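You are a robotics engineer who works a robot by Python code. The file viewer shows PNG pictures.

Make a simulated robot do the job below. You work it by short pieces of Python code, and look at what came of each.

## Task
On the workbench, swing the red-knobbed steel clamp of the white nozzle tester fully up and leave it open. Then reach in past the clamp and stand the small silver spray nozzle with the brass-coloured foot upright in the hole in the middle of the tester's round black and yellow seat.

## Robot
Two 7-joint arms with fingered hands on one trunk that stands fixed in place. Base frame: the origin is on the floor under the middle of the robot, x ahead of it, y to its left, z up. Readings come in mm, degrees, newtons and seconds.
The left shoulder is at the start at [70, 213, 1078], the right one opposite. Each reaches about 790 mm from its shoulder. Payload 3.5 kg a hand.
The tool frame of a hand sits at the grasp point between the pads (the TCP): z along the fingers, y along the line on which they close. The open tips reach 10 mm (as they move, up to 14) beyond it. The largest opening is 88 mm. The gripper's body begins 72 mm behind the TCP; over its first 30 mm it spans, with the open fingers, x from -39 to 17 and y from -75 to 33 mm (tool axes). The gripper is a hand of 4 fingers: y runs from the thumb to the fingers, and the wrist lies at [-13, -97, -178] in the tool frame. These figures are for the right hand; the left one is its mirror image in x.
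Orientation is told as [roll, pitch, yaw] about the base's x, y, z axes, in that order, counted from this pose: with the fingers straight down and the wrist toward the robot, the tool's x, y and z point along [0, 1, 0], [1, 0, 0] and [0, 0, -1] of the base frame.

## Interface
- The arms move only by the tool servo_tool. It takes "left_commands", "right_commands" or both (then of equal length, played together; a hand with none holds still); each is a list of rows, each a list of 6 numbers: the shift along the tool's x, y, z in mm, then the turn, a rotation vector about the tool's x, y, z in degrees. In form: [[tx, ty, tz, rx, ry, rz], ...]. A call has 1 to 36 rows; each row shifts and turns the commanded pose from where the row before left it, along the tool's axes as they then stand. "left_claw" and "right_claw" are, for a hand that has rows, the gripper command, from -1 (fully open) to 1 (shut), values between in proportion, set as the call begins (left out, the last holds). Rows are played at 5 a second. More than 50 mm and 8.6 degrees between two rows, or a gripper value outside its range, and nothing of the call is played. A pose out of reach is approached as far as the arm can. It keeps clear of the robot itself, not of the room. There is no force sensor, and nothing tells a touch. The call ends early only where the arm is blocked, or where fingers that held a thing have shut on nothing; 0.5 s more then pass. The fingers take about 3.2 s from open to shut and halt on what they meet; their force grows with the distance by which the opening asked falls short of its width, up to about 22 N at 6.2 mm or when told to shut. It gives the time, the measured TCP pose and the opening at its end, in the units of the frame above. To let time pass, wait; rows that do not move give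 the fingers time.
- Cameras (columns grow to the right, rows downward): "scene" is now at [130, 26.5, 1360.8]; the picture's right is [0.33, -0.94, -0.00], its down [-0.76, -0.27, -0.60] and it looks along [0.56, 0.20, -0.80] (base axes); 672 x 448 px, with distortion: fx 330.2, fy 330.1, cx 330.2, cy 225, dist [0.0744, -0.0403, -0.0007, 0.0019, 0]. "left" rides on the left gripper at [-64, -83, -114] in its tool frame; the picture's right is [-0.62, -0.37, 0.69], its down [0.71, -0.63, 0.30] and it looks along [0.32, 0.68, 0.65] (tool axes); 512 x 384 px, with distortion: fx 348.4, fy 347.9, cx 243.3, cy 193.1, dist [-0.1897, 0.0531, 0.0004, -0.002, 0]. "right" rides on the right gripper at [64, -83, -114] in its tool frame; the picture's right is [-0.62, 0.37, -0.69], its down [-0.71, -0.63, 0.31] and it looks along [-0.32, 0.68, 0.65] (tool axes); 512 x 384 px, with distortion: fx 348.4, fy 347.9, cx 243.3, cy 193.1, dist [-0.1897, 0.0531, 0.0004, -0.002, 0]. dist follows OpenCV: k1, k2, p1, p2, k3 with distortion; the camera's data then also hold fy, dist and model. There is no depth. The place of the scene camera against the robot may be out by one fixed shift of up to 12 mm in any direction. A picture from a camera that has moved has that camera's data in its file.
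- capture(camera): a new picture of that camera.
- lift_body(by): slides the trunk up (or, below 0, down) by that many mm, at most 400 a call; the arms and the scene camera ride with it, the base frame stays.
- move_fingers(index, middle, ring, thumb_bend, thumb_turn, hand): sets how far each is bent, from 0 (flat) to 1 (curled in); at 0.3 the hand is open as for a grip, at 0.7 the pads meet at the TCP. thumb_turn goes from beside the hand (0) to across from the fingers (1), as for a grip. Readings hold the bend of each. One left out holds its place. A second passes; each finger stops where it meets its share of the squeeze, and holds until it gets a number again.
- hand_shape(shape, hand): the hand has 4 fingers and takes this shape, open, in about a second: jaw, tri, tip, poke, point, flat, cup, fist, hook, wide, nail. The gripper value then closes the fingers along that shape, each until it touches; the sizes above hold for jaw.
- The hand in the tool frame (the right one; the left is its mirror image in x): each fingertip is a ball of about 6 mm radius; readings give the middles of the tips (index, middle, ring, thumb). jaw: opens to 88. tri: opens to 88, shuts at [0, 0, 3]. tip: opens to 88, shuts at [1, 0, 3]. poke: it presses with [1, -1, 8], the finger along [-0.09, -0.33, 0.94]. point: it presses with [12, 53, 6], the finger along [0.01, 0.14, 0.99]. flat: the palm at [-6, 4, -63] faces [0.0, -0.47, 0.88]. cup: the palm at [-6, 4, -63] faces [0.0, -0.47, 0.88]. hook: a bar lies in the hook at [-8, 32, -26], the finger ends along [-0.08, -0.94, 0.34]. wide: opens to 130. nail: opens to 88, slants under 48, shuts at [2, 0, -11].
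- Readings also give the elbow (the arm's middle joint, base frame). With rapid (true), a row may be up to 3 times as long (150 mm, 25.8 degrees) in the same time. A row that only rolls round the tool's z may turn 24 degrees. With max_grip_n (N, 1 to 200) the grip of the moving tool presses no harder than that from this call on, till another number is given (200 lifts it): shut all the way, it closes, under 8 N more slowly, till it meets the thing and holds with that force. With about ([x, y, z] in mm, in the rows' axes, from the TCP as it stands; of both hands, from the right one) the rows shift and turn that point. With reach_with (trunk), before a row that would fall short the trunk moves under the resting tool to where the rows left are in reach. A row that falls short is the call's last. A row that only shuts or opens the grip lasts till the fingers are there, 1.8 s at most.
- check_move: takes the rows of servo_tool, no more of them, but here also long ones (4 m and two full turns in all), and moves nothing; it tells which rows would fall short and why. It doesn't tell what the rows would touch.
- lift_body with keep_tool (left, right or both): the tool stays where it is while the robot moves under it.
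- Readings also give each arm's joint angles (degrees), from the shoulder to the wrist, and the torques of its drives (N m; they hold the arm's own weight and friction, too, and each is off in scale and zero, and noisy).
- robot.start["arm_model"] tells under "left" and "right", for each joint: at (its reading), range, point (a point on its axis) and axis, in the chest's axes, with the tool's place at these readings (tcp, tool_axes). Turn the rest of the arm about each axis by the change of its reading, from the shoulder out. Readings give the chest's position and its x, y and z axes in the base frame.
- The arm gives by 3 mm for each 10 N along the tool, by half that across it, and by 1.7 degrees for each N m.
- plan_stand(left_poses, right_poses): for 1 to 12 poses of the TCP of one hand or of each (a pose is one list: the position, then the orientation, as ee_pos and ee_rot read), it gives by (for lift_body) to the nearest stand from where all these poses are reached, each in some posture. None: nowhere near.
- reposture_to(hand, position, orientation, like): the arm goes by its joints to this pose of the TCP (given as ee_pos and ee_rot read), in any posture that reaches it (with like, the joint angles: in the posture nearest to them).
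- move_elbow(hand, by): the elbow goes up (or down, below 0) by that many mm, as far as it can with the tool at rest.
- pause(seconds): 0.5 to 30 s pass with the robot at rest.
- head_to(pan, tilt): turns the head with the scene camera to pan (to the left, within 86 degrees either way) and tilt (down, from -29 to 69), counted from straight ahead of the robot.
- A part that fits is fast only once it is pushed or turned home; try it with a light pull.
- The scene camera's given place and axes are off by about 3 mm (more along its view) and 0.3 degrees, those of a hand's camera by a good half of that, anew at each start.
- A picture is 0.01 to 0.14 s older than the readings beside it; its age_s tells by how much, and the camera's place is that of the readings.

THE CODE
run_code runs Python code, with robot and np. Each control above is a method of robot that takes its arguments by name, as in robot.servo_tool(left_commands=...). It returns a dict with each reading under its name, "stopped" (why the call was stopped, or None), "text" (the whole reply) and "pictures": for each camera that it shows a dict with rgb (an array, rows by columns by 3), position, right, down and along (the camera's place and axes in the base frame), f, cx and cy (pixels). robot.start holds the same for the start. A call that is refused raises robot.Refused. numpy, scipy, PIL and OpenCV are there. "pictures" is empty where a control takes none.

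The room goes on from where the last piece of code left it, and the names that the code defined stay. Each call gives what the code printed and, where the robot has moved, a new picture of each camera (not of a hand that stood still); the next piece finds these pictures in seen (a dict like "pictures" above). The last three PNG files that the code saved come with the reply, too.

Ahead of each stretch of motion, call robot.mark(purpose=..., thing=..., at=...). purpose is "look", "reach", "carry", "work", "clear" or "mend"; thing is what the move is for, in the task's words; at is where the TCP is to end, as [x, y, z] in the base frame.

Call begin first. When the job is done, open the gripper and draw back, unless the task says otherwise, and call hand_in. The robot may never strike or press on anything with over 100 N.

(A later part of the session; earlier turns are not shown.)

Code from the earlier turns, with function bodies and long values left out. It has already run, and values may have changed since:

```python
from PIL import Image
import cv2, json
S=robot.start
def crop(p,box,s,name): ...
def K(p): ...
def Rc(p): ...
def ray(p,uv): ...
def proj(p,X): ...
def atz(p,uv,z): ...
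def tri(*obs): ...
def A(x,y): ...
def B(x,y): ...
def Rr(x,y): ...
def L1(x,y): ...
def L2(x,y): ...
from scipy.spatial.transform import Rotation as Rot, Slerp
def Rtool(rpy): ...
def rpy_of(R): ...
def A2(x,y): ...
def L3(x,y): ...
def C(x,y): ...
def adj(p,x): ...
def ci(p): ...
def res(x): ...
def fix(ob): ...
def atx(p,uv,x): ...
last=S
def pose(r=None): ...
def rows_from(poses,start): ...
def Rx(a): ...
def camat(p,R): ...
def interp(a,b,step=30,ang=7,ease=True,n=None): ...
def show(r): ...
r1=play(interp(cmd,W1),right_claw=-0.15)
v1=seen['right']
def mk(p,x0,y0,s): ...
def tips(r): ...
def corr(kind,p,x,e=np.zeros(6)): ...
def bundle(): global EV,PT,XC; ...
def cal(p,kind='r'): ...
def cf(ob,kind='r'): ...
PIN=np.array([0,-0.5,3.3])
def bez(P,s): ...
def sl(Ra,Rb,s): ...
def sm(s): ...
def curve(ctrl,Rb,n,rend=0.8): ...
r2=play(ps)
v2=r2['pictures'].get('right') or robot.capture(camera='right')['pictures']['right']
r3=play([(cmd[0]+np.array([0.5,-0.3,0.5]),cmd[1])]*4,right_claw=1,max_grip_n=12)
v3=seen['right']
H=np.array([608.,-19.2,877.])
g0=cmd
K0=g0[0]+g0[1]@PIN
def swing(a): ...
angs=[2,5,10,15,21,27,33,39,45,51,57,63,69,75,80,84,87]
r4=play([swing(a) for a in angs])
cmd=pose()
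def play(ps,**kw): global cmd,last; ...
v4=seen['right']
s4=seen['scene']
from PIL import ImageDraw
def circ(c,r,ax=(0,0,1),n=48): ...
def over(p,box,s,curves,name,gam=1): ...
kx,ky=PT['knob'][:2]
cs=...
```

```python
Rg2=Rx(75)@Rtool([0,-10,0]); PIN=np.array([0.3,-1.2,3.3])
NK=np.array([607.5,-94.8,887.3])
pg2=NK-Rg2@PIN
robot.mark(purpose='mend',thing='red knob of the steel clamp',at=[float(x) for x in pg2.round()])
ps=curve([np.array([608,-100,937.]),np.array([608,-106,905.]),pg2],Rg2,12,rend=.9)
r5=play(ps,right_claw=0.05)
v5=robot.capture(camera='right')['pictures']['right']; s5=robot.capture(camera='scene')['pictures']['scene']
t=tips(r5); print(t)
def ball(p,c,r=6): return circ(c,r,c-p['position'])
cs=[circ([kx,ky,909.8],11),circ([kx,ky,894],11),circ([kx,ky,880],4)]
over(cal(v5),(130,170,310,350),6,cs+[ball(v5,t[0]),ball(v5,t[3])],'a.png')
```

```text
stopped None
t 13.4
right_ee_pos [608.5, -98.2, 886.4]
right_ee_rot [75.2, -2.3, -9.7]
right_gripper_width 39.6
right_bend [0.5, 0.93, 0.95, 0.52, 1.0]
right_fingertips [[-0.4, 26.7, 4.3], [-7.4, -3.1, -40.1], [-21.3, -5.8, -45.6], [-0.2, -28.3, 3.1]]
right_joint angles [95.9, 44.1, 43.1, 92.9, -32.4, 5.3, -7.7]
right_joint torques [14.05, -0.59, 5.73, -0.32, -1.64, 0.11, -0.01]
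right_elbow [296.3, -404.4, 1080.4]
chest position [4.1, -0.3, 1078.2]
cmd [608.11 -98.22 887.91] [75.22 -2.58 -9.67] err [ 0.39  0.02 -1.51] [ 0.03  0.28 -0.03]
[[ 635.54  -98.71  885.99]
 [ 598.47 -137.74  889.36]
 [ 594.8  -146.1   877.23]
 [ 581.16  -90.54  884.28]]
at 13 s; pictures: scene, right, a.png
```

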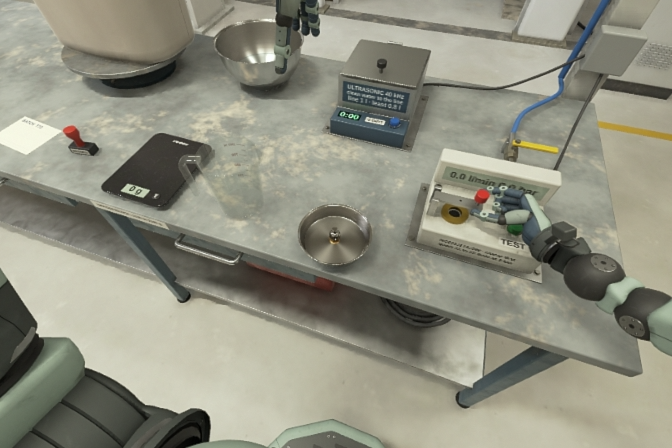

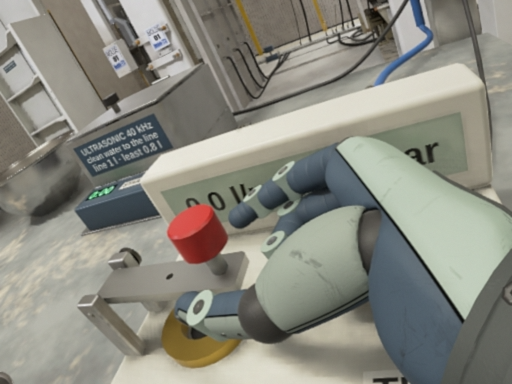

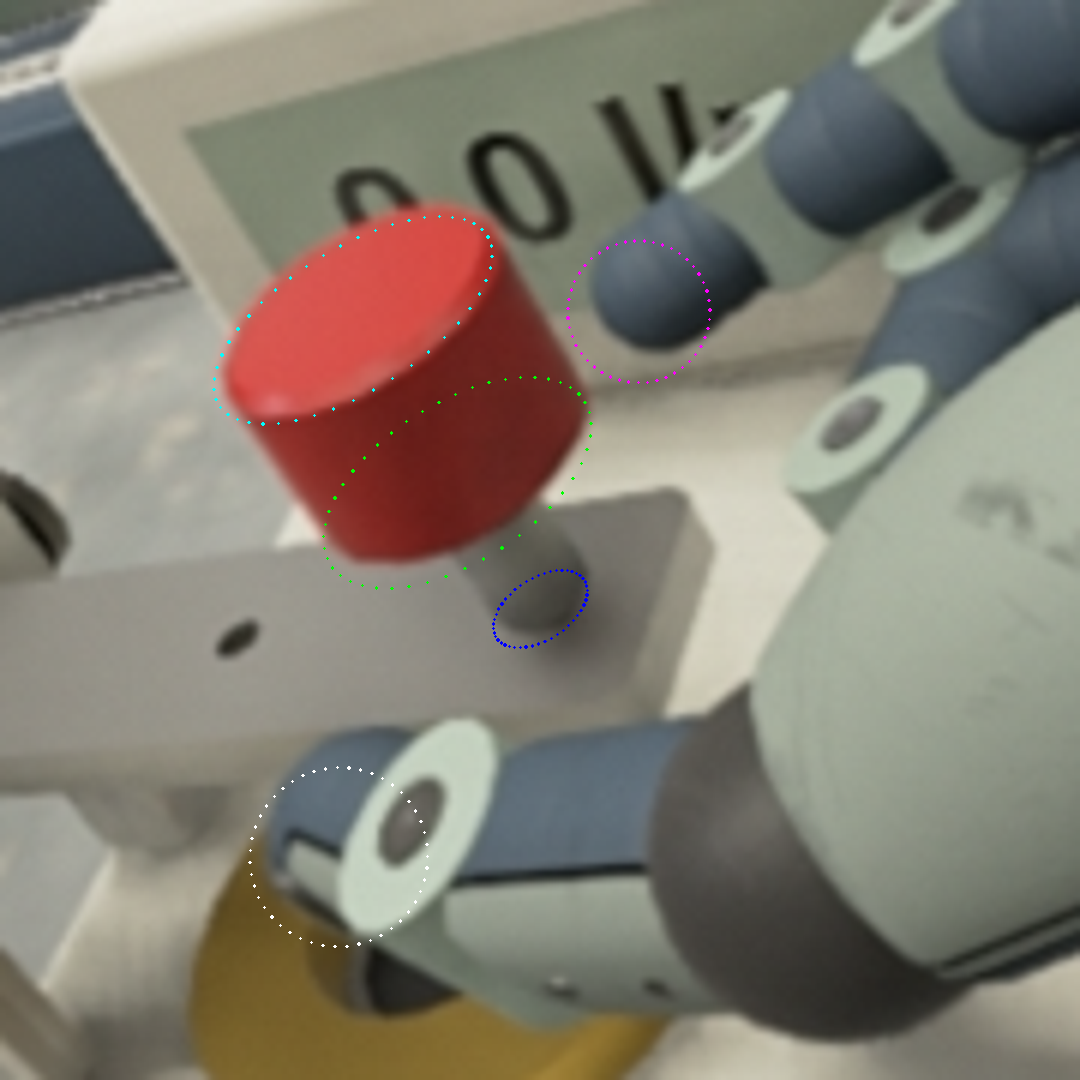

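```python
r6=play([(cmd[0]+np.array([-0.5,1.3,1.0]),cmd[1])]*2,right_claw=1,max_grip_n=200)
v6=robot.capture(camera='right')['pictures']['right']; s6=robot.capture(camera='scene')['pictures']['scene']
t=tips(r6); print(t)
over(cal(v6),(130,170,310,350),6,cs+[ball(v6,t[0]),ball(v6,t[3])],'a.png'); crop(s6,(450,170,540,230),12,'b.png')
```

```text
stopped None
t 14.3
right_ee_pos [607.2, -97.4, 888.3]
right_ee_rot [75.2, -2.3, -9.7]
right_gripper_width 18.0
right_bend [0.6, 0.93, 0.95, 0.61, 1.0]
right_fingertips [[-0.4, 14.3, 4.2], [-7.4, -3.1, -40.1], [-21.3, -5.8, -45.6], [0.2, -18.1, 1.8]]
right_joint angles [96.1, 44.1, 43.1, 93.2, -32.2, 5.5, -7.7]
right_joint torques [14.1, -0.65, 5.41, -0.05, -1.53, 0.08, -0.03]
right_elbow [296.3, -404.4, 1080.4]
chest position [4.0, -0.3, 1078.2]
cmd [607.61 -96.92 888.91] [75.22 -2.58 -9.67] err [-0.41 -0.48 -0.61] [ 0.03  0.28 -0.03]
[[ 622.01  -95.92  887.42]
 [ 597.17 -136.94  891.26]
 [ 593.5  -145.3   879.13]
 [ 589.69  -92.59  887.31]]
at 15 s; pictures: scene, right, a.png, b.png
```

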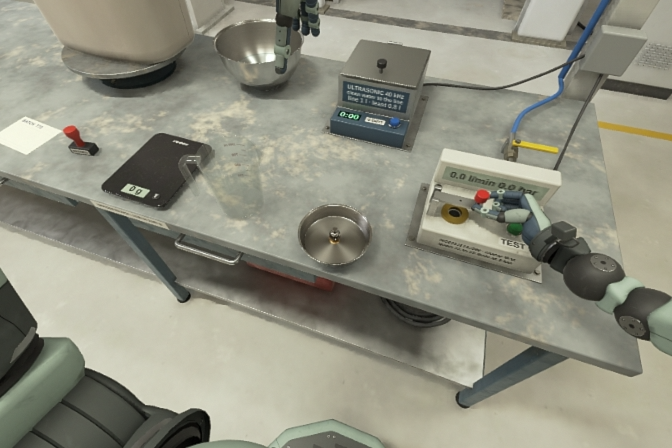

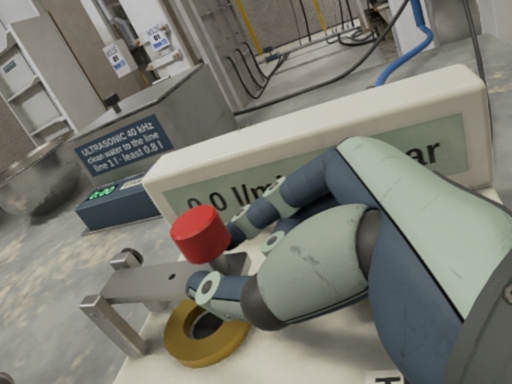

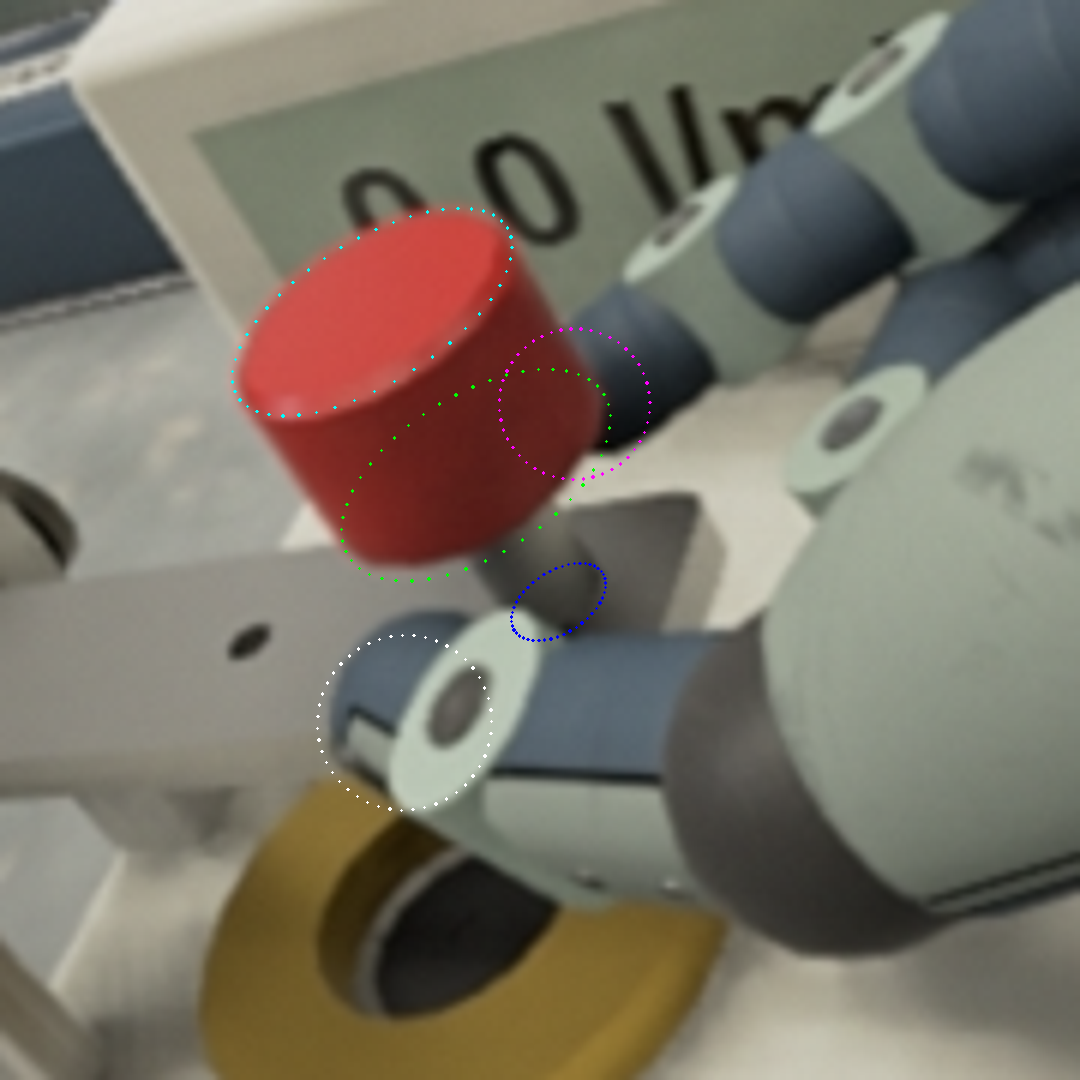

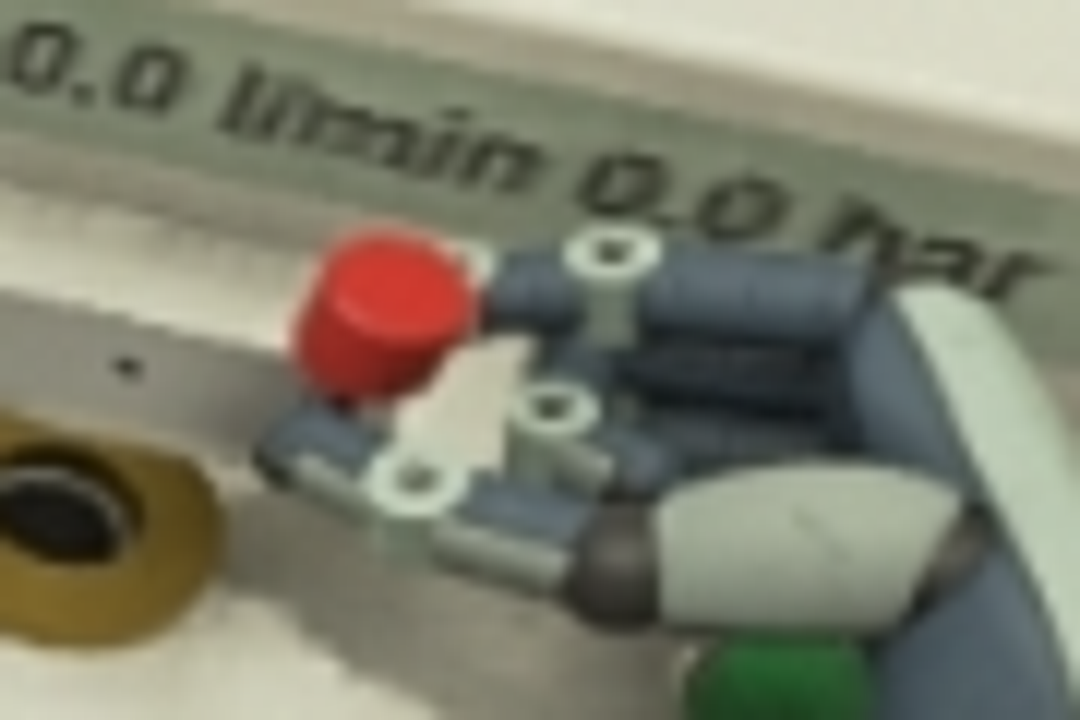

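```python
r6=play([cmd],right_claw=1)
v6=robot.capture(camera='right')['pictures']['right']; s6=robot.capture(camera='scene')['pictures']['scene']
t=tips(r6); print(t)
over(cal(v6),(130,170,310,350),6,cs+[ball(v6,t[0]),ball(v6,t[3])],'a.png'); crop(s6,(450,170,540,230),12,'b.png')
```

```text
stopped None
t 15.4
right_ee_pos [607.2, -97.2, 888.3]
right_ee_rot [75.2, -2.2, -9.6]
right_gripper_width 5.8
right_bend [0.7, 0.97, 0.98, 0.62, 1.0]
right_fingertips [[2.4, 3.8, 2.0], [-7.0, -2.7, -44.8], [-20.6, -5.5, -50.1], [0.9, -14.3, 2.2]]
right_joint angles [96.2, 44.1, 43.1, 93.1, -32.1, 5.3, -7.6]
right_joint torques [14.41, -0.09, 5.51, 0.02, -1.65, 0.06, -0.08]
right_elbow [294.6, -403.7, 1080.6]
chest position [4.3, -0.3, 1078.2]
cmd [607.61 -96.92 888.91] [75.22 -2.58 -9.67] err [-0.41 -0.28 -0.61] [0.05 0.37 0.07]
[[ 611.3   -95.31  890.25]
 [ 596.84 -141.19  892.87]
 [ 593.09 -149.28  880.98]
 [ 593.49  -92.49  888.06]]
at 15 s; pictures: scene, right, a.png, b.png
```

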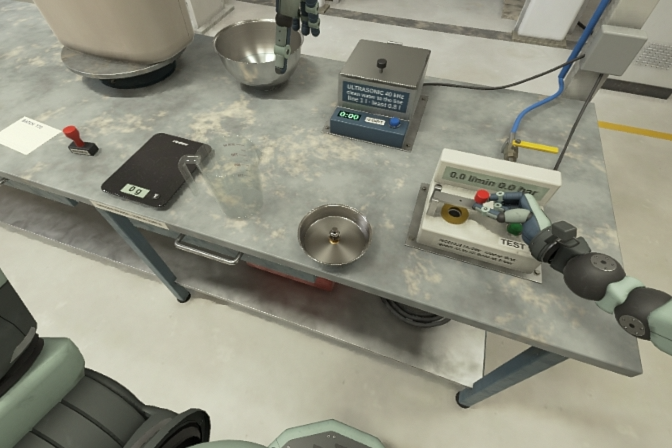

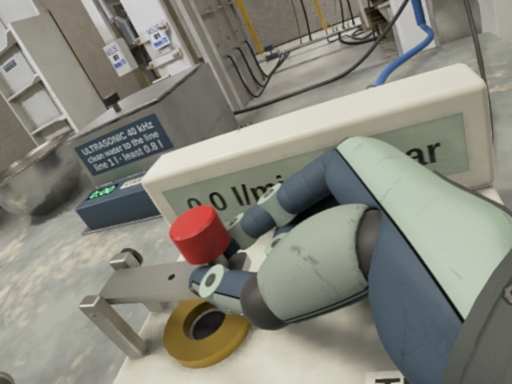

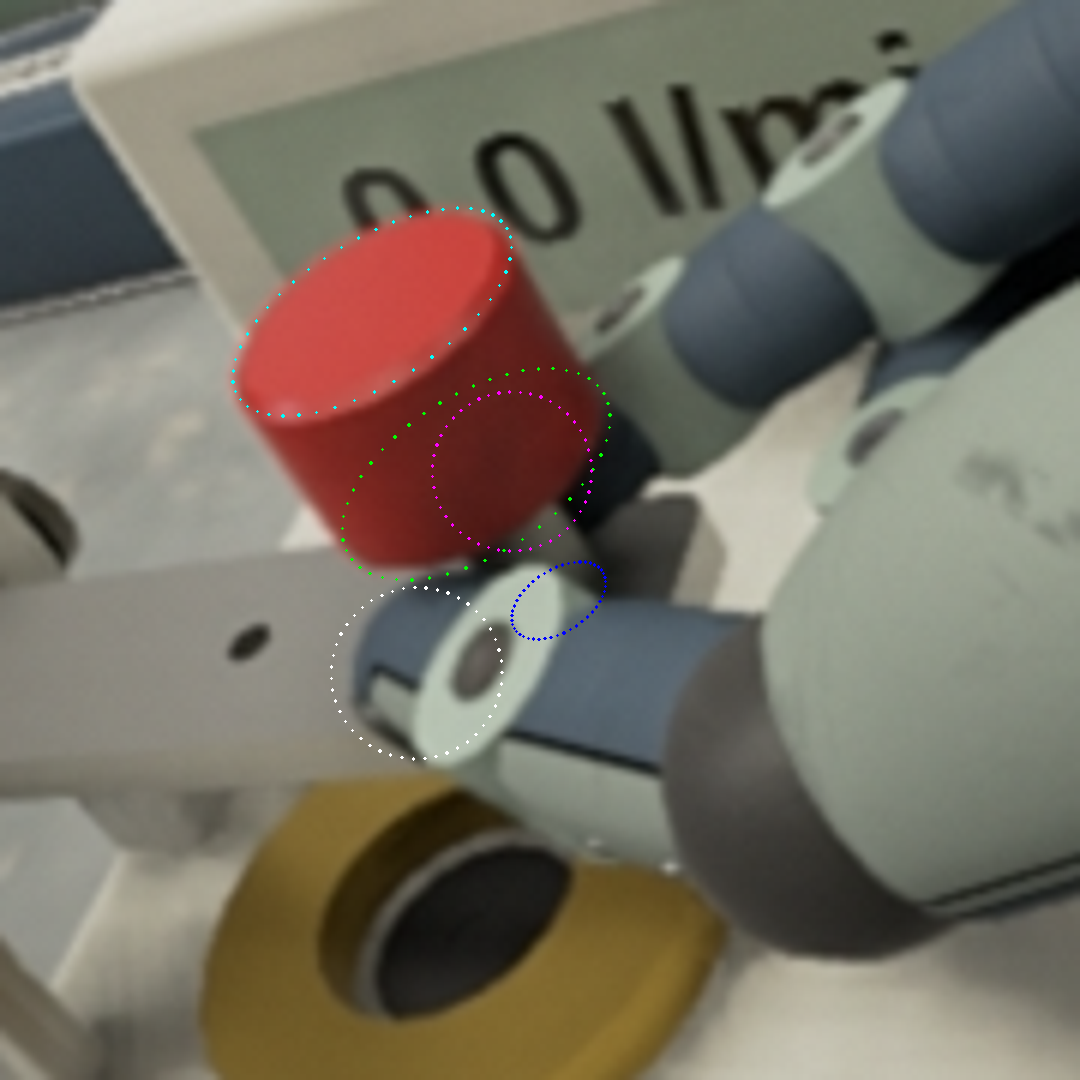

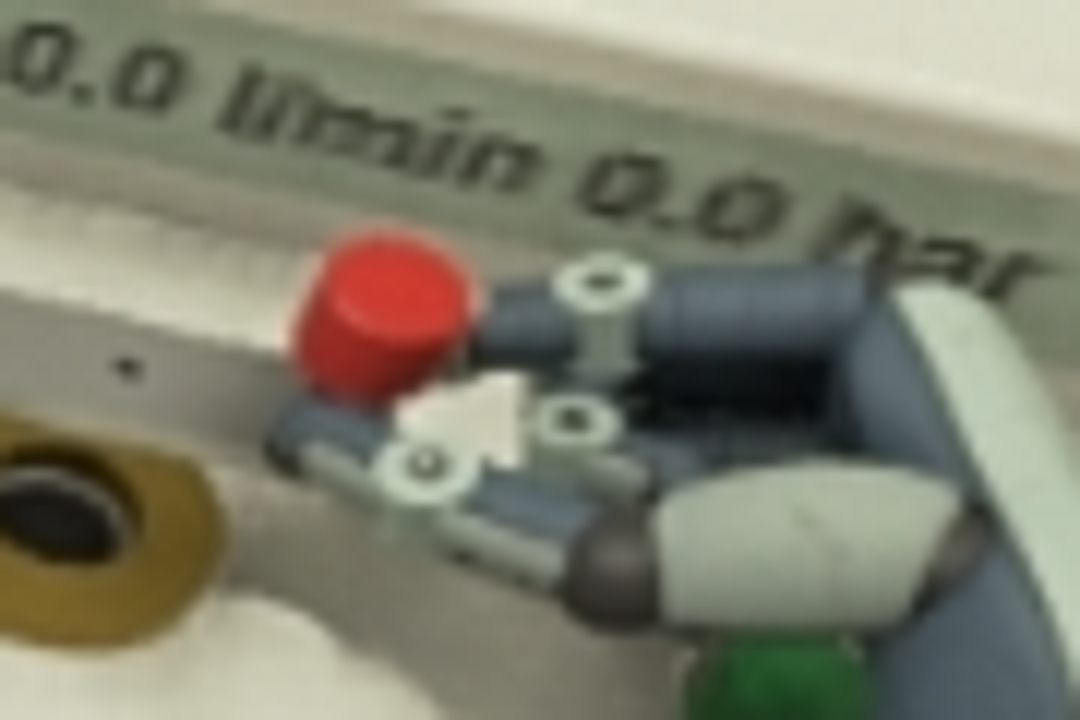

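```python
g0=cmd; K0=g0[0]+g0[1]@PIN
def swing(a):
    R=Rx(-min(a*.9,96))@g0[1]
    return (H+Rx(-a)@(K0-H)-R@PIN,R)
robot.mark(purpose='work',thing='red-knobbed steel clamp',at=[float(x) for x in swing(105)[0].round()])
r7=play([swing(a) for a in [1,2.5,4,6,8,10.5,13,15.5,18,20]])
def snap(): return robot.capture(camera='right')['pictures']['right'],robot.capture(camera='scene')['pictures']['scene']
v7,s7=snap()
def clampc(a): return [H+(c-H)@Rx(-a).T for c in cs+[circ(PT['barhole'],1.5,n=8)]]
t=tips(r7); print(t)
over(cal(v7),(70,170,310,370),5,clampc(20)+[ball(v7,t[0]),ball(v7,t[3])],'a.png')
```

```text
stopped None
t 17.8
right_ee_pos [607.9, -88.8, 914.5]
right_ee_rot [57.5, -5.2, -8.1]
right_gripper_width 4.1
right_bend [0.7, 1.0, 1.0, 0.62, 1.0]
right_fingertips [[0.8, 2.5, 2.9], [-7.4, -2.4, -48.9], [-21.8, -4.4, -54.9], [0.3, -13.4, 2.5]]
right_joint angles [113.0, 41.5, 39.2, 101.1, -12.2, 11.5, -9.0]
right_joint torques [14.51, -2.32, 5.82, -0.69, -1.7, -0.07, -0.02]
right_elbow [295.1, -394.5, 1149.0]
chest position [4.5, -0.2, 1078.3]
cmd [607.61 -88.22 914.66] [57.4  -5.43 -8.41] err [ 0.29 -0.58 -0.16] [0.13 0.21 0.32]
[[ 610.85  -86.32  913.85]
 [ 597.36 -132.97  934.23]
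 [ 594.39 -145.48  925.17]
 [ 595.11  -84.69  912.2 ]]
at 18 s; pictures: scene, right, a.png
```

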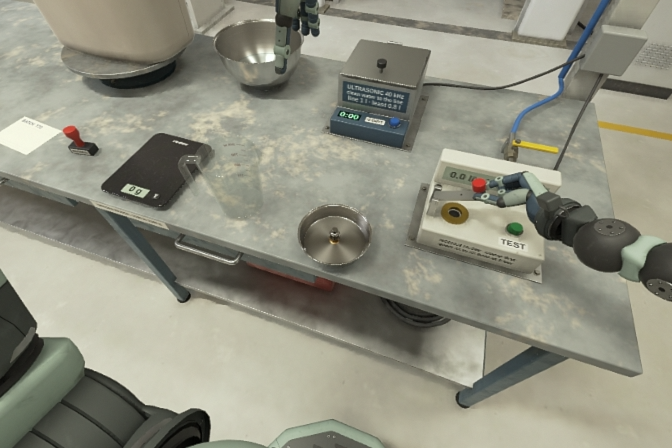

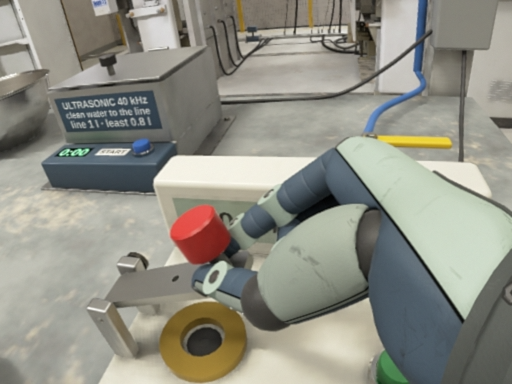

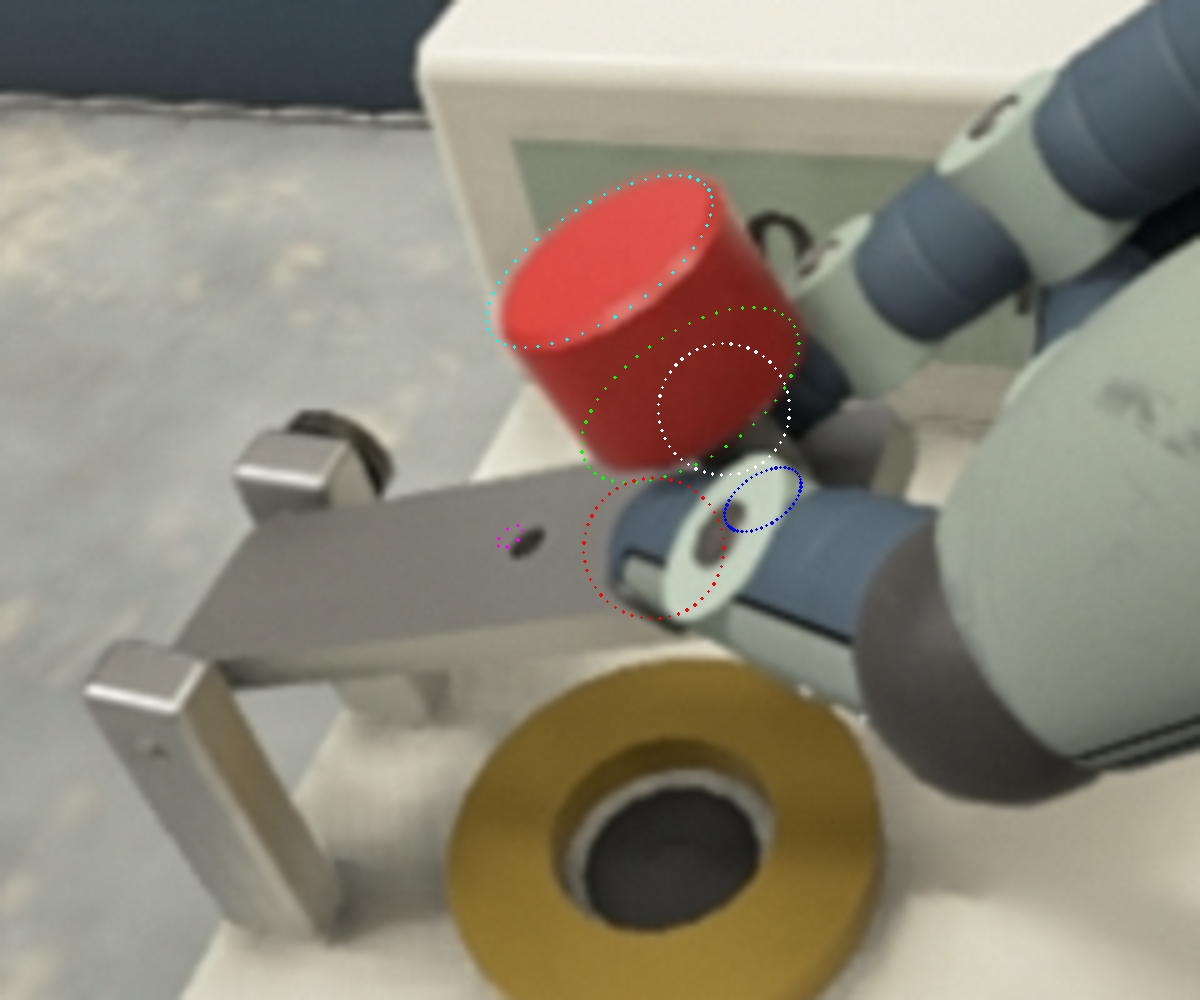

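```python
angs=[22,25]+list(np.arange(28.5,86,3.6))+[88.5,90]
r8=play([swing(a) for a in angs])
v8,s8=snap()
t=tips(r8); print(t)
over(cal(v8),(70,170,330,384),5,clampc(90)+[ball(v8,t[0]),ball(v8,t[3])],'a.png')
over(cal(s8,'s'),(390,120,510,240),8,clampc(90),'b.png')
```

```text
stopped None
t 22.0
right_ee_pos [607.0, -9.9, 947.5]
right_ee_rot [-6.4, -9.4, 1.2]
right_gripper_width 4.6
right_bend [0.72, 1.0, 1.0, 0.65, 1.0]
right_fingertips [[2.6, 0.8, 2.0], [-7.4, -2.4, -48.9], [-21.8, -4.4, -54.9], [3.2, -8.5, 0.1]]
right_joint angles [133.6, -8.7, 41.3, 85.6, 45.9, -0.4, 1.1]
right_joint torques [19.19, 4.03, 4.16, -6.46, -0.18, 1.02, 0.1]
right_elbow [293.4, -148.0, 1262.6]
chest position [5.8, 1.4, 1078.1]
cmd [607.61  -7.84 954.77] [-6.09 -9.94  1.06] err [-0.61 -2.06 -7.27] [-0.31  0.54  0.09]
[[ 608.11   -7.52  945.38]
 [ 596.6   -12.02  995.86]
 [ 593.68  -25.73 1003.  ]
 [ 598.62   -6.91  945.66]]
at 22 s; pictures: scene, right, a.png, b.png
```

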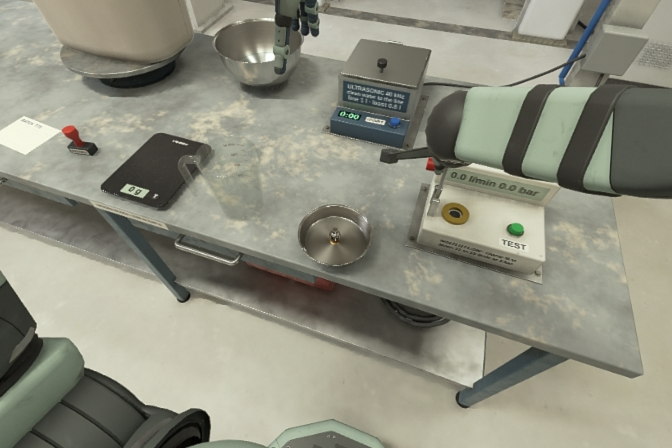

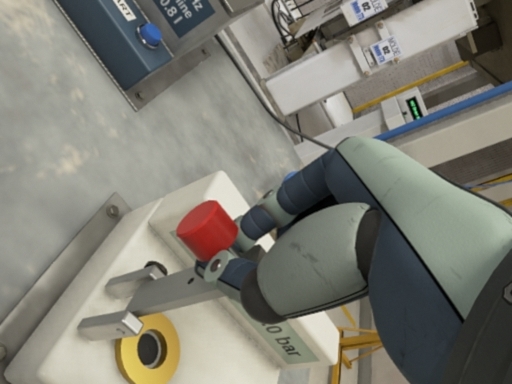

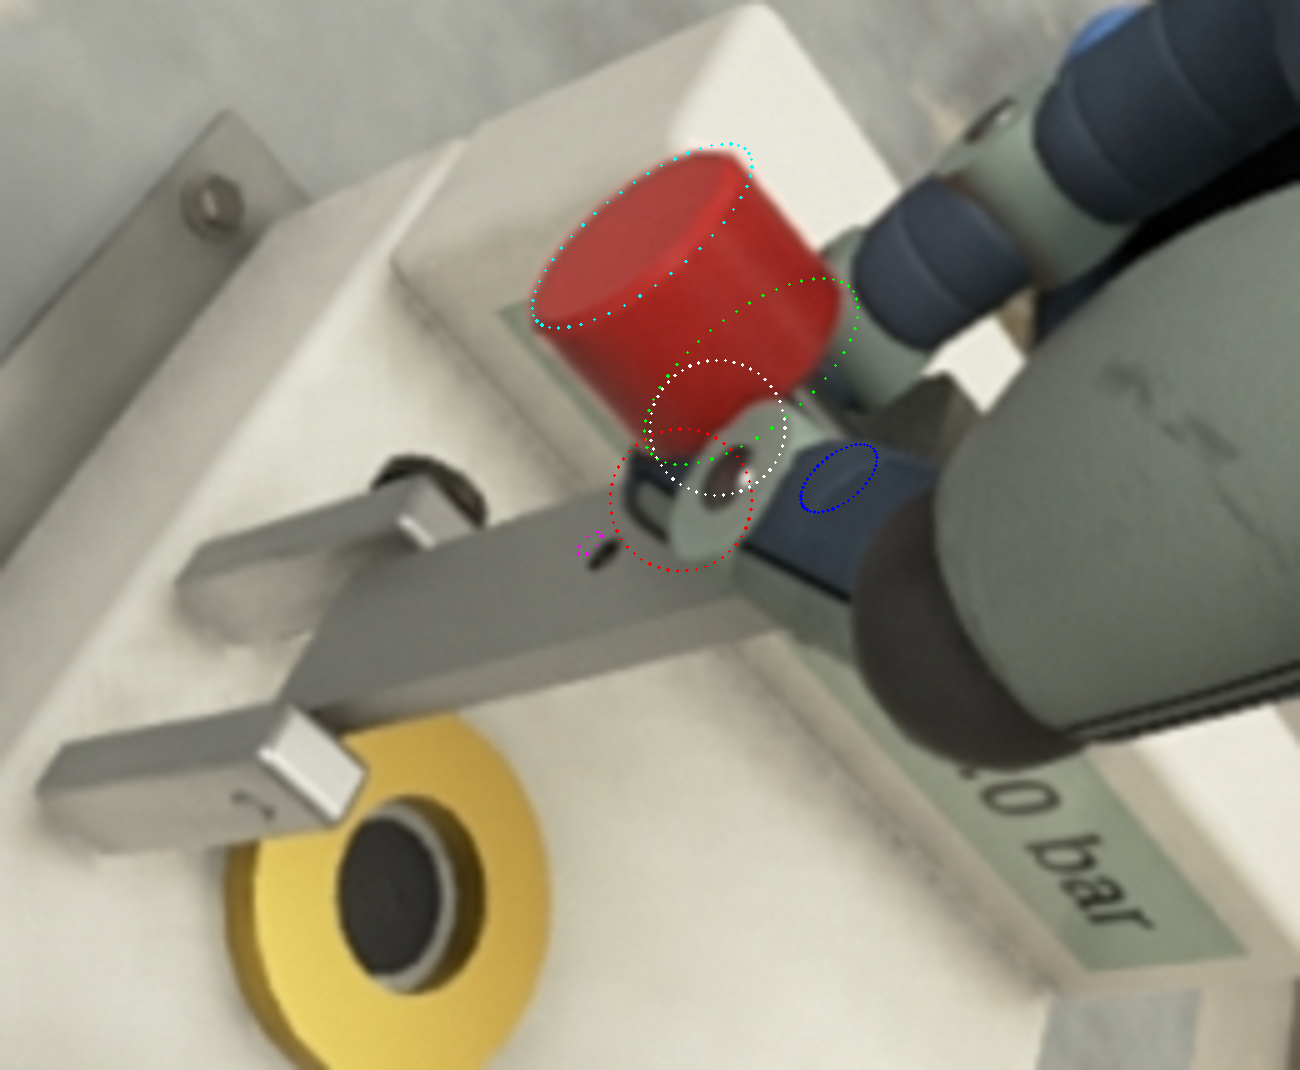

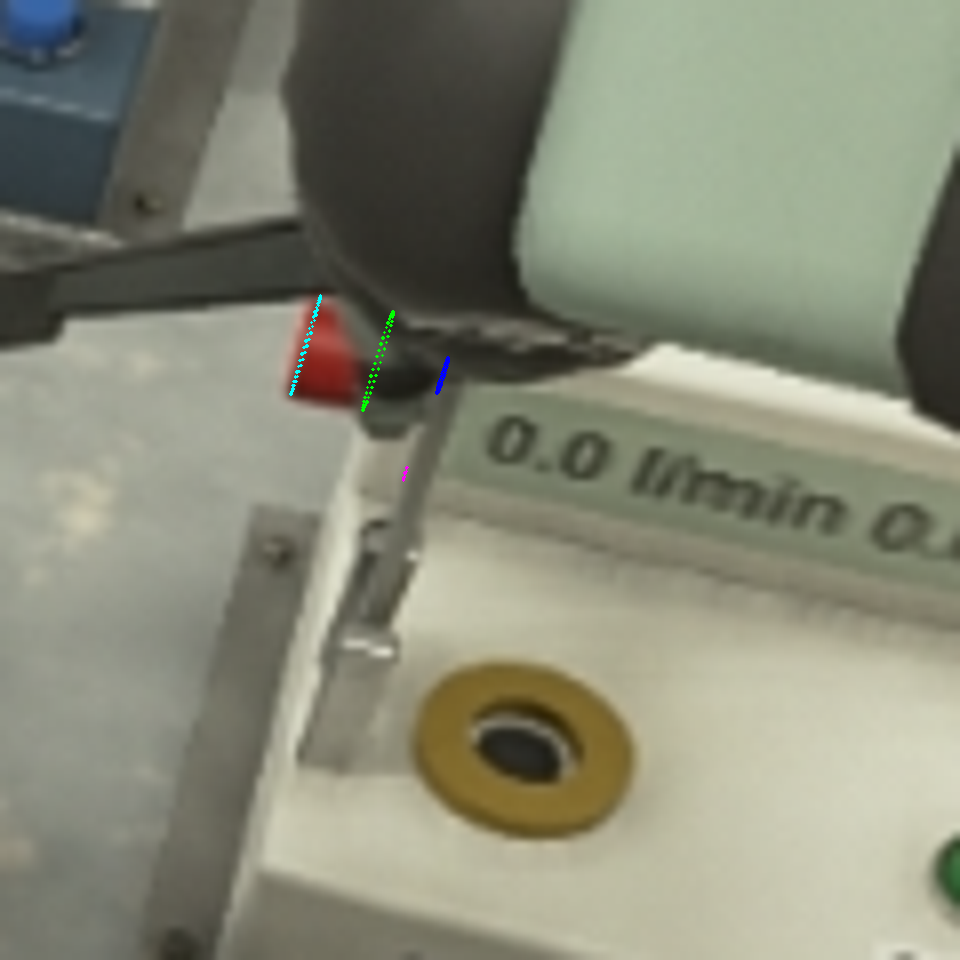

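```python
def swing2(a,dr=5.5):
    R=Rx(-min(81+(a-90)*.7,96))@g0[1]
    return (H+Rx(-a)@(K0-H+np.array([0,dr,0]))-R@PIN,R)
def redmask(p):
    a=p['rgb'].astype(float); return (a[...,0]>1.7*a[...,1])&(a[...,0]>1.7*a[...,2])&(a[...,0]>60)
def angle(p):
    m=redmask(p); best=[]
    for a in np.arange(0,130,.5):
        pts=proj(p,np.vstack([H+(c-H)@Rx(-a).T for c in [circ([kx,ky,909.6],10.7),circ([kx,ky,894.5],10.7)]]))
        if np.abs(pts).max()>2000: continue
        im=np.zeros(m.shape,'uint8'); cv2.fillConvexPoly(im,cv2.convexHull((pts*16).astype(np.int32)),1,shift=4)
        near=cv2.dilate(im,np.ones((25,25),'uint8'))>0
        best.append(((m&(im>0)).sum()/max(1,((m&near)|(im>0)).sum()),a))
    return max(best)
print(angle(cal(v7)),angle(cal(v8)))
print(robot.check_move(right_commands=rows_from([swing2(a) for a in range(95,126,5)],cmd))['text'])
r9=play([swing2(91.5,3),swing2(93.5),swing2(96),swing2(98)])
v9,s9=snap(); print(angle(cal(v9)))
```

```text
(np.float64(0.9163776493256262), np.float64(20.0)) (np.float64(0.904490106544901), np.float64(90.5))
every row is in reach
right fingertips at the last pose, as now bent (base frame): [[607.0, 31.0, 927.0], [597.0, 40.0, 977.0], [594.0, 29.0, 987.0], [599.0, 32.0, 927.0]]
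stopped None
t 23.3
right_ee_pos [609.2, 0.1, 943.5]
right_ee_rot [-11.7, -9.6, 1.8]
right_gripper_width 1.6
right_bend [0.71, 1.0, 1.0, 0.65, 1.0]
right_fingertips [[2.6, 0.8, 2.0], [-7.4, -2.4, -48.9], [-21.8, -4.4, -54.9], [1.8, -6.4, -0.5]]
right_joint angles [132.4, -14.6, 40.2, 81.0, 49.2, -2.8, 0.2]
right_joint torques [17.48, 3.9, 3.64, -5.25, -0.16, 0.55, 0.04]
right_elbow [292.7, -120.9, 1251.9]
chest position [5.4, 1.2, 1078.1]
cmd [607.61   1.97 947.01] [-11.77  -9.79   2.03] err [ 1.59 -1.87 -3.51] [ 0.07  0.2  -0.22]
(np.float64(0.8754146701068928), np.float64(99.5))
at 23 s; pictures: scene, right
```

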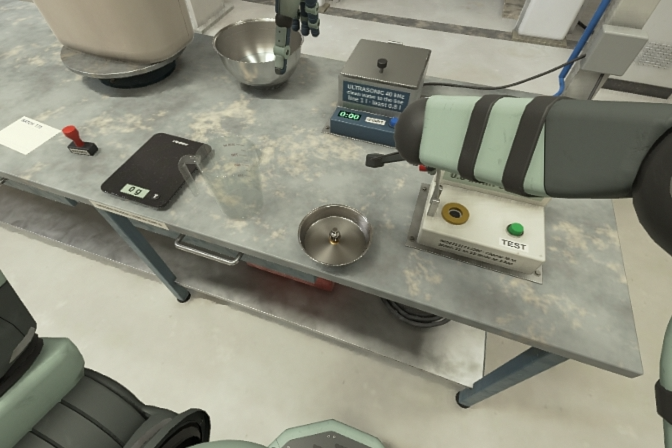

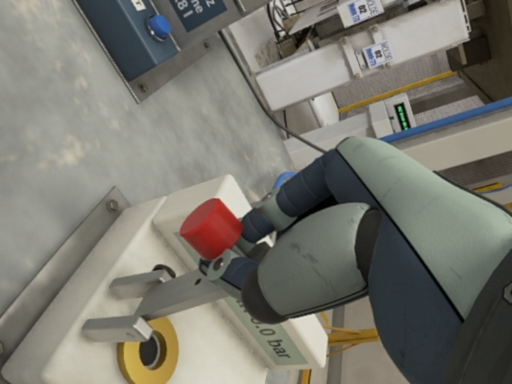

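```python
r10=play([swing2(a,8) for a in (100,102,104,106)])
v10,s10=snap(); print(angle(cal(v10)))
over(cal(v10),(70,170,330,384),5,clampc(angle(cal(v10))[1]),'a.png')
```

```text
stopped None
t 24.9
right_ee_pos [608.5, 5.5, 940.4]
right_ee_rot [-17.3, -9.6, 2.5]
right_gripper_width 0.5
right_bend [0.71, 1.0, 1.0, 0.66, 1.0]
right_fingertips [[2.6, 0.8, 2.0], [-7.4, -2.4, -48.9], [-21.8, -4.4, -54.9], [1.4, -5.4, 0.4]]
right_joint angles [122.7, -12.9, 54.2, 71.5, 67.0, 5.5, -13.6]
right_joint torques [13.63, 0.02, 6.08, -2.28, -1.67, -0.35, 0.07]
right_elbow [315.2, -124.7, 1216.2]
chest position [5.3, 1.3, 1078.0]
cmd [607.61  10.67 941.01] [-17.45  -9.55   2.98] err [ 0.89 -5.17 -0.61] [ 0.15 -0.04 -0.46]
(np.float64(0.8924731182795699), np.float64(103.0))
at 25 s; pictures: scene, right, a.png
```

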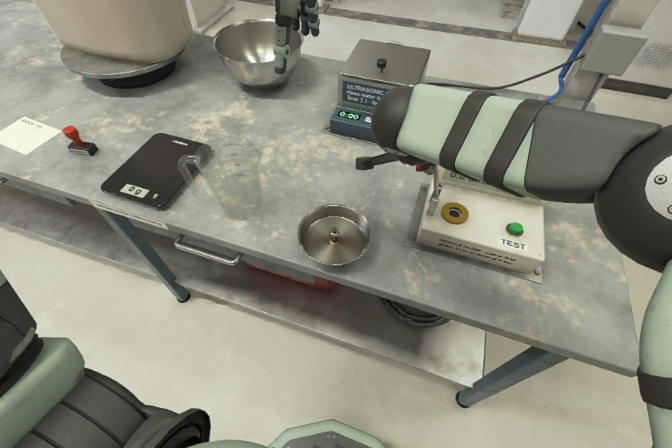

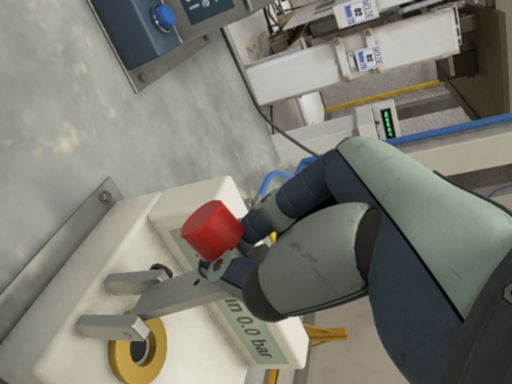

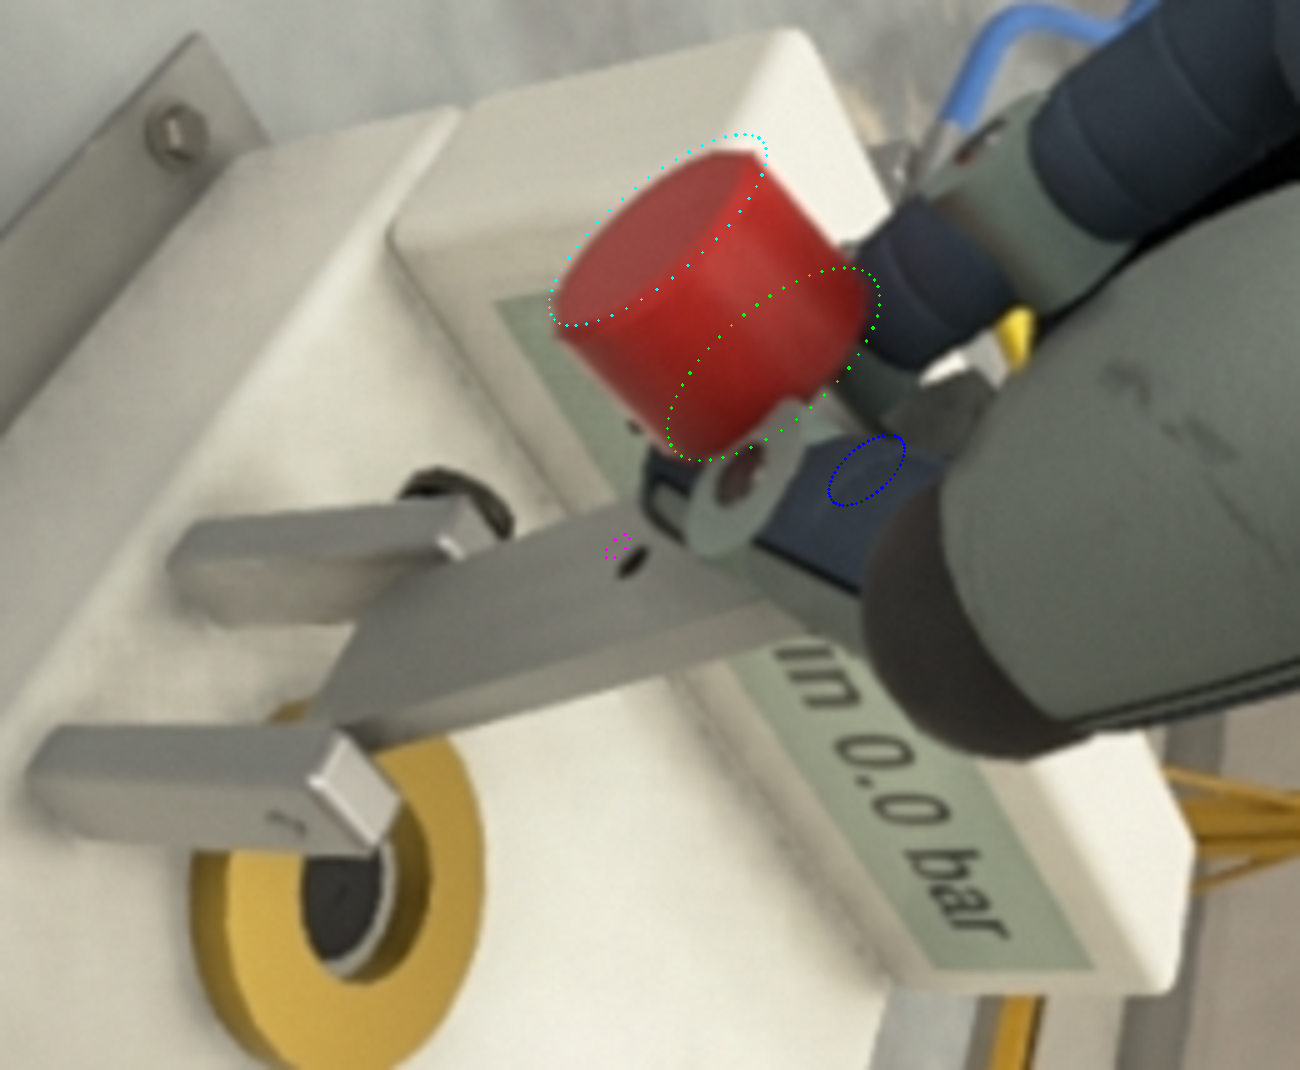

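```python
AM=S['arm_model']['right']
def fk(q):
    pts=np.array(AM['point'],float); ax=np.array(AM['axis'],float); tcp=np.array(AM['tcp'],float); T=np.array(AM['tool_axes'],float).T
    for i in range(7):
        R=Rot.from_rotvec(ax[i]/np.linalg.norm(ax[i])*np.radians(q[i]-AM['at'][i])).as_matrix(); o_=pts[i].copy()
        pts[i+1:]=o_+(pts[i+1:]-o_)@R.T; ax[i+1:]=ax[i+1:]@R.T; tcp=o_+R@(tcp-o_); T=R@T
    return pts,ax,tcp,T
def jac(pts,ax,X,n): return np.array([np.cross(ax[i],X-pts[i])/1000 if i<n else np.zeros(3) for i in range(7)])
def greg(q):
    pts,ax,tcp,T=fk(q)
    return np.array([jac(pts,ax,X,n)[:,2] for X,n in [(pts[3],3),(pts[5],5),(tcp+T@[-10,-50,-110],7)]]).T
free=[S,r1,r2,r4,r5]
Ag=np.vstack([greg(r['right_joint angles']) for r in free]); bg=np.concatenate([r['right_joint torques'] for r in free])
w=np.linalg.lstsq(Ag,bg,rcond=None)[0]; print(w,(bg-Ag@w).reshape(-1,7))
def force(r):
    q=r['right_joint angles']; pts,ax,tcp,T=fk(q); d=np.array(r['right_joint torques'])-greg(q)@w
    W=1/np.array([.5,.5,.3,.3,.12,.12,.08]); J=jac(pts,ax,tcp,7)
    f=np.linalg.lstsq(J*W[:,None],d*W,rcond=None)[0]; return f,d-J@f
for n,r in dict(r3=r3,r6=r6,r7=r7,r8=r8,r9=r9,r10=r10).items():
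    print(n,'hand exerts',*force(r),np.array(r['chest position'])+fk(r['right_joint angles'])[2]@np.array(r['chest axes'])-pose(r)[0])
print(r10['text'])
```

```text
[25.05 17.47  2.59] [[ 0.38  0.59 -0.18  0.32 -0.09  0.24 -0.  ]
 [ 0.69  0.8  -0.41  0.68  0.04  0.15 -0.02]
 [ 0.31  0.14 -0.33  0.45  0.14  0.08 -0.02]
 [ 0.24 -0.01 -0.22  0.05  0.09  0.12  0.04]
 [ 0.   -0.02 -0.14  0.32 -0.    0.1  -0.02]]
r3 hand exerts [ 1.08 -1.38  0.89] [ 0.2  -0.07 -0.13  0.24 -0.03  0.09 -0.03] [-2.96 -0.58  1.77]
r6 hand exerts [-1.62 -1.16  0.33] [ 0.49  0.1  -0.12  0.52 -0.    0.16 -0.09] [-0.55 -0.34  1.3 ]
r7 hand exerts [-1.83 -0.18  0.87] [ 0.4  -0.37 -0.36  0.26 -0.07  0.11 -0.04] [-2.07  0.14  1.06]
r8 hand exerts [-3.34  2.2  10.33] [ 0.17 -0.26 -0.03  0.24  0.    0.07 -0.  ] [-1.27  1.67  1.37]
r9 hand exerts [-4.45  2.93  7.31] [ 0.28 -0.27 -0.02  0.44 -0.    0.12 -0.04] [-2.87  1.59  0.2 ]
r10 hand exerts [-3.16  7.4  -0.67] [-0.1  -0.49  0.02  0.36  0.01  0.15 -0.13] [-1.33  1.68  1.83]
t: 24.9
left_ee_pos: [521.0, 212.2, 1160.5]
left_ee_rot: [-0.1, 0.1, 0.0]
left_gripper_width: 87.1
left_shape: jaw
left_bend: [0.3, 0.3, 0.3, 0.3, 0.97]
left_fingertips: [[-4.5, 48.8, 1.8], [9.4, 49.6, 2.5], [23.0, 49.7, -0.3], [0.5, -50.4, 0.9]]
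left_joint angles: [160.5, 27.9, 46.4, 89.5, 63.8, -29.3, -33.0]
left_joint torques: [8.64, -4.42, 5.86, -6.51, -0.81, 0.5, -0.08]
left_elbow: [179.9, 331.3, 1325.6]
right_ee_pos: [608.5, 5.5, 940.4]
right_ee_rot: [-17.3, -9.6, 2.5]
right_gripper_width: 0.5
right_shape: tip
right_bend: [0.71, 1.0, 1.0, 0.66, 1.0]
right_fingertips: [[2.6, 0.8, 2.0], [-7.4, -2.4, -48.9], [-21.8, -4.4, -54.9], [1.4, -5.4, 0.4]]
right_joint angles: [122.7, -12.9, 54.2, 71.5, 67.0, 5.5, -13.6]
right_joint torques: [13.63, 0.02, 6.08, -2.28, -1.67, -0.35, 0.07]
right_elbow: [315.2, -124.7, 1216.2]
right joints allow a turn about the tool's z of: [10.0, -110.0]
trunk travel left (down, up): [-641.0, 199.0]
chest position: [5.3, 1.3, 1078.0]
chest axes: [[1.0, -0.0006, -0.0043], [0.0006, 1.0, 0.0001], [0.0043, -0.0001, 1.0]]
head pan, tilt: [19.3, 53.3]
at 25 s; pictures: none, as the robot has not moved
```

```python
rel=(swing2(102.5,8)[0],cmd[1])
up=(rel[0]-45*rel[1][:,2],rel[1])
NZ=np.array([501.,152,780]); Rn=Rtool([0,0,40])
pre=(np.array([503.,148,868]),Rn)
ps_clear=[rel]*4+interp(rel,up,n=4)
_c=cmd; cmd=up
ps_go=curve([up[0]+[-40,50,15],np.array([508,142,975.]),pre[0]],Rn,13,rend=.9)
cmd=_c
print(np.array([p for p,R in ps_clear+ps_go])); print(np.array(rows_from(ps_clear+ps_go,cmd)))
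print(robot.check_move(right_commands=rows_from(ps_clear+ps_go+[(NZ+[0,0,22],Rn)],cmd))['text'])
print(proj(camat(*pre),[NZ,NZ+[0,0,38]]))
```

```text
[[607.61   6.77 942.7 ]
 [607.61   6.77 942.7 ]
 [607.61   6.77 942.7 ]
 [607.61   6.77 942.7 ]
 [606.02   9.43 951.3 ]
 [603.7   13.32 963.87]
 [601.38  17.22 976.44]
 [599.79  19.88 985.04]
 [594.83  26.11 986.67]
 [587.53  35.42 988.29]
 [578.23  47.43 989.01]
 [567.42  61.57 987.92]
 [555.74  77.03 984.18]
 [543.96  92.79 977.14]
 [532.85 107.76 966.49]
 [523.1  120.95 952.33]
 [515.25 131.61 935.28]
 [509.52 139.37 916.49]
 [505.84 144.32 897.62]
 [503.84 146.94 880.71]
 [503.   148.   868.  ]]
[[ -4.23   0.08  -0.46   0.     0.     0.  ]
 [  0.     0.     0.     0.     0.     0.  ]
 [  0.     0.     0.     0.     0.     0.  ]
 [  0.     0.     0.     0.     0.     0.  ]
 [  0.    -0.    -9.14   0.     0.     0.  ]
 [ -0.     0.   -13.36   0.     0.     0.  ]
 [ -0.    -0.   -13.36   0.     0.     0.  ]
 [  0.    -0.    -9.14   0.     0.     0.  ]
 [  5.47  -4.29  -4.22   0.16   0.9   -1.73]
 [  8.69  -6.21  -5.35   0.23   1.3   -2.49]
 [ 12.06  -7.6   -5.29   0.29   1.63  -3.12]
 [ 15.31  -8.28  -3.88   0.33   1.88  -3.6 ]
 [ 17.94  -8.12  -1.14   0.37   2.06  -3.95]
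 [ 19.45  -7.14   2.72   0.38   2.17  -4.16]
 [ 19.44  -5.57   7.24   0.39   2.21  -4.23]
 [ 17.78  -3.74  11.8    0.38   2.17  -4.16]
 [ 14.7   -2.05  15.68   0.37   2.06  -3.95]
 [ 10.75  -0.8   18.16   0.33   1.88  -3.6 ]
 [  6.69  -0.09  18.69   0.29   1.62  -3.11]
 [  3.29   0.16  16.91   0.     0.     0.  ]
 [  1.36   0.04  12.71   0.     0.     0.  ]]
every row is in reach
right fingertips at the last pose, as now bent (base frame): [[499.0, 153.0, 800.0], [503.0, 145.0, 851.0], [511.0, 133.0, 857.0], [495.0, 149.0, 801.0]]
[[128.48 275.46]
 [160.36 266.17]]
at 25 s; pictures: scene
```

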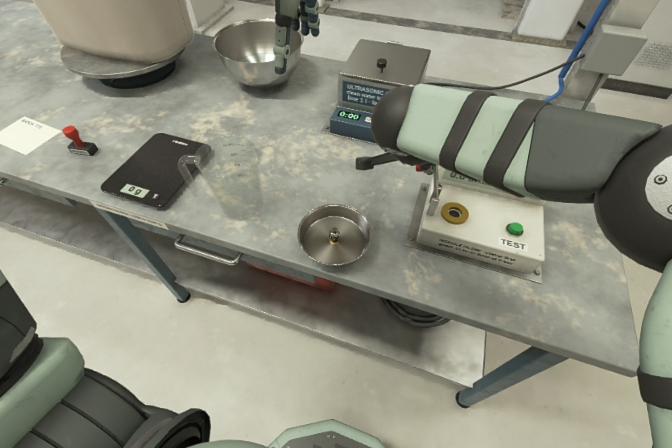

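```python
robot.mark(purpose='clear',thing='red-knobbed steel clamp',at=[float(x) for x in up[0].round()])
r11=play([rel]*7+interp(rel,up,n=4),right_claw=-0.1)
v11,s11=snap(); print(angle(cal(v11)))
```

```text
stopped None
t 28.1
right_ee_pos [599.2, 18.1, 984.2]
right_ee_rot [-17.3, -9.4, 3.0]
right_gripper_width 49.5
right_bend [0.48, 0.93, 0.95, 0.46, 1.0]
right_fingertips [[0.1, 30.5, 2.8], [-7.5, -3.0, -40.1], [-20.7, -6.1, -46.1], [0.3, -30.6, 3.4]]
right_joint angles [127.0, -13.4, 58.0, 69.4, 70.3, 1.4, -16.6]
right_joint torques [14.48, 4.97, 2.82, -3.3, -0.1, 0.43, -0.03]
right_elbow [303.8, -121.7, 1234.2]
chest position [4.6, 1.6, 1078.1]
cmd [599.79  19.88 985.04] [-17.45  -9.55   2.98] err [-0.59 -1.78 -0.84] [0.14 0.16 0.04]
(np.float64(0.9102639296187683), np.float64(103.0))
at 28 s; pictures: scene, right
```

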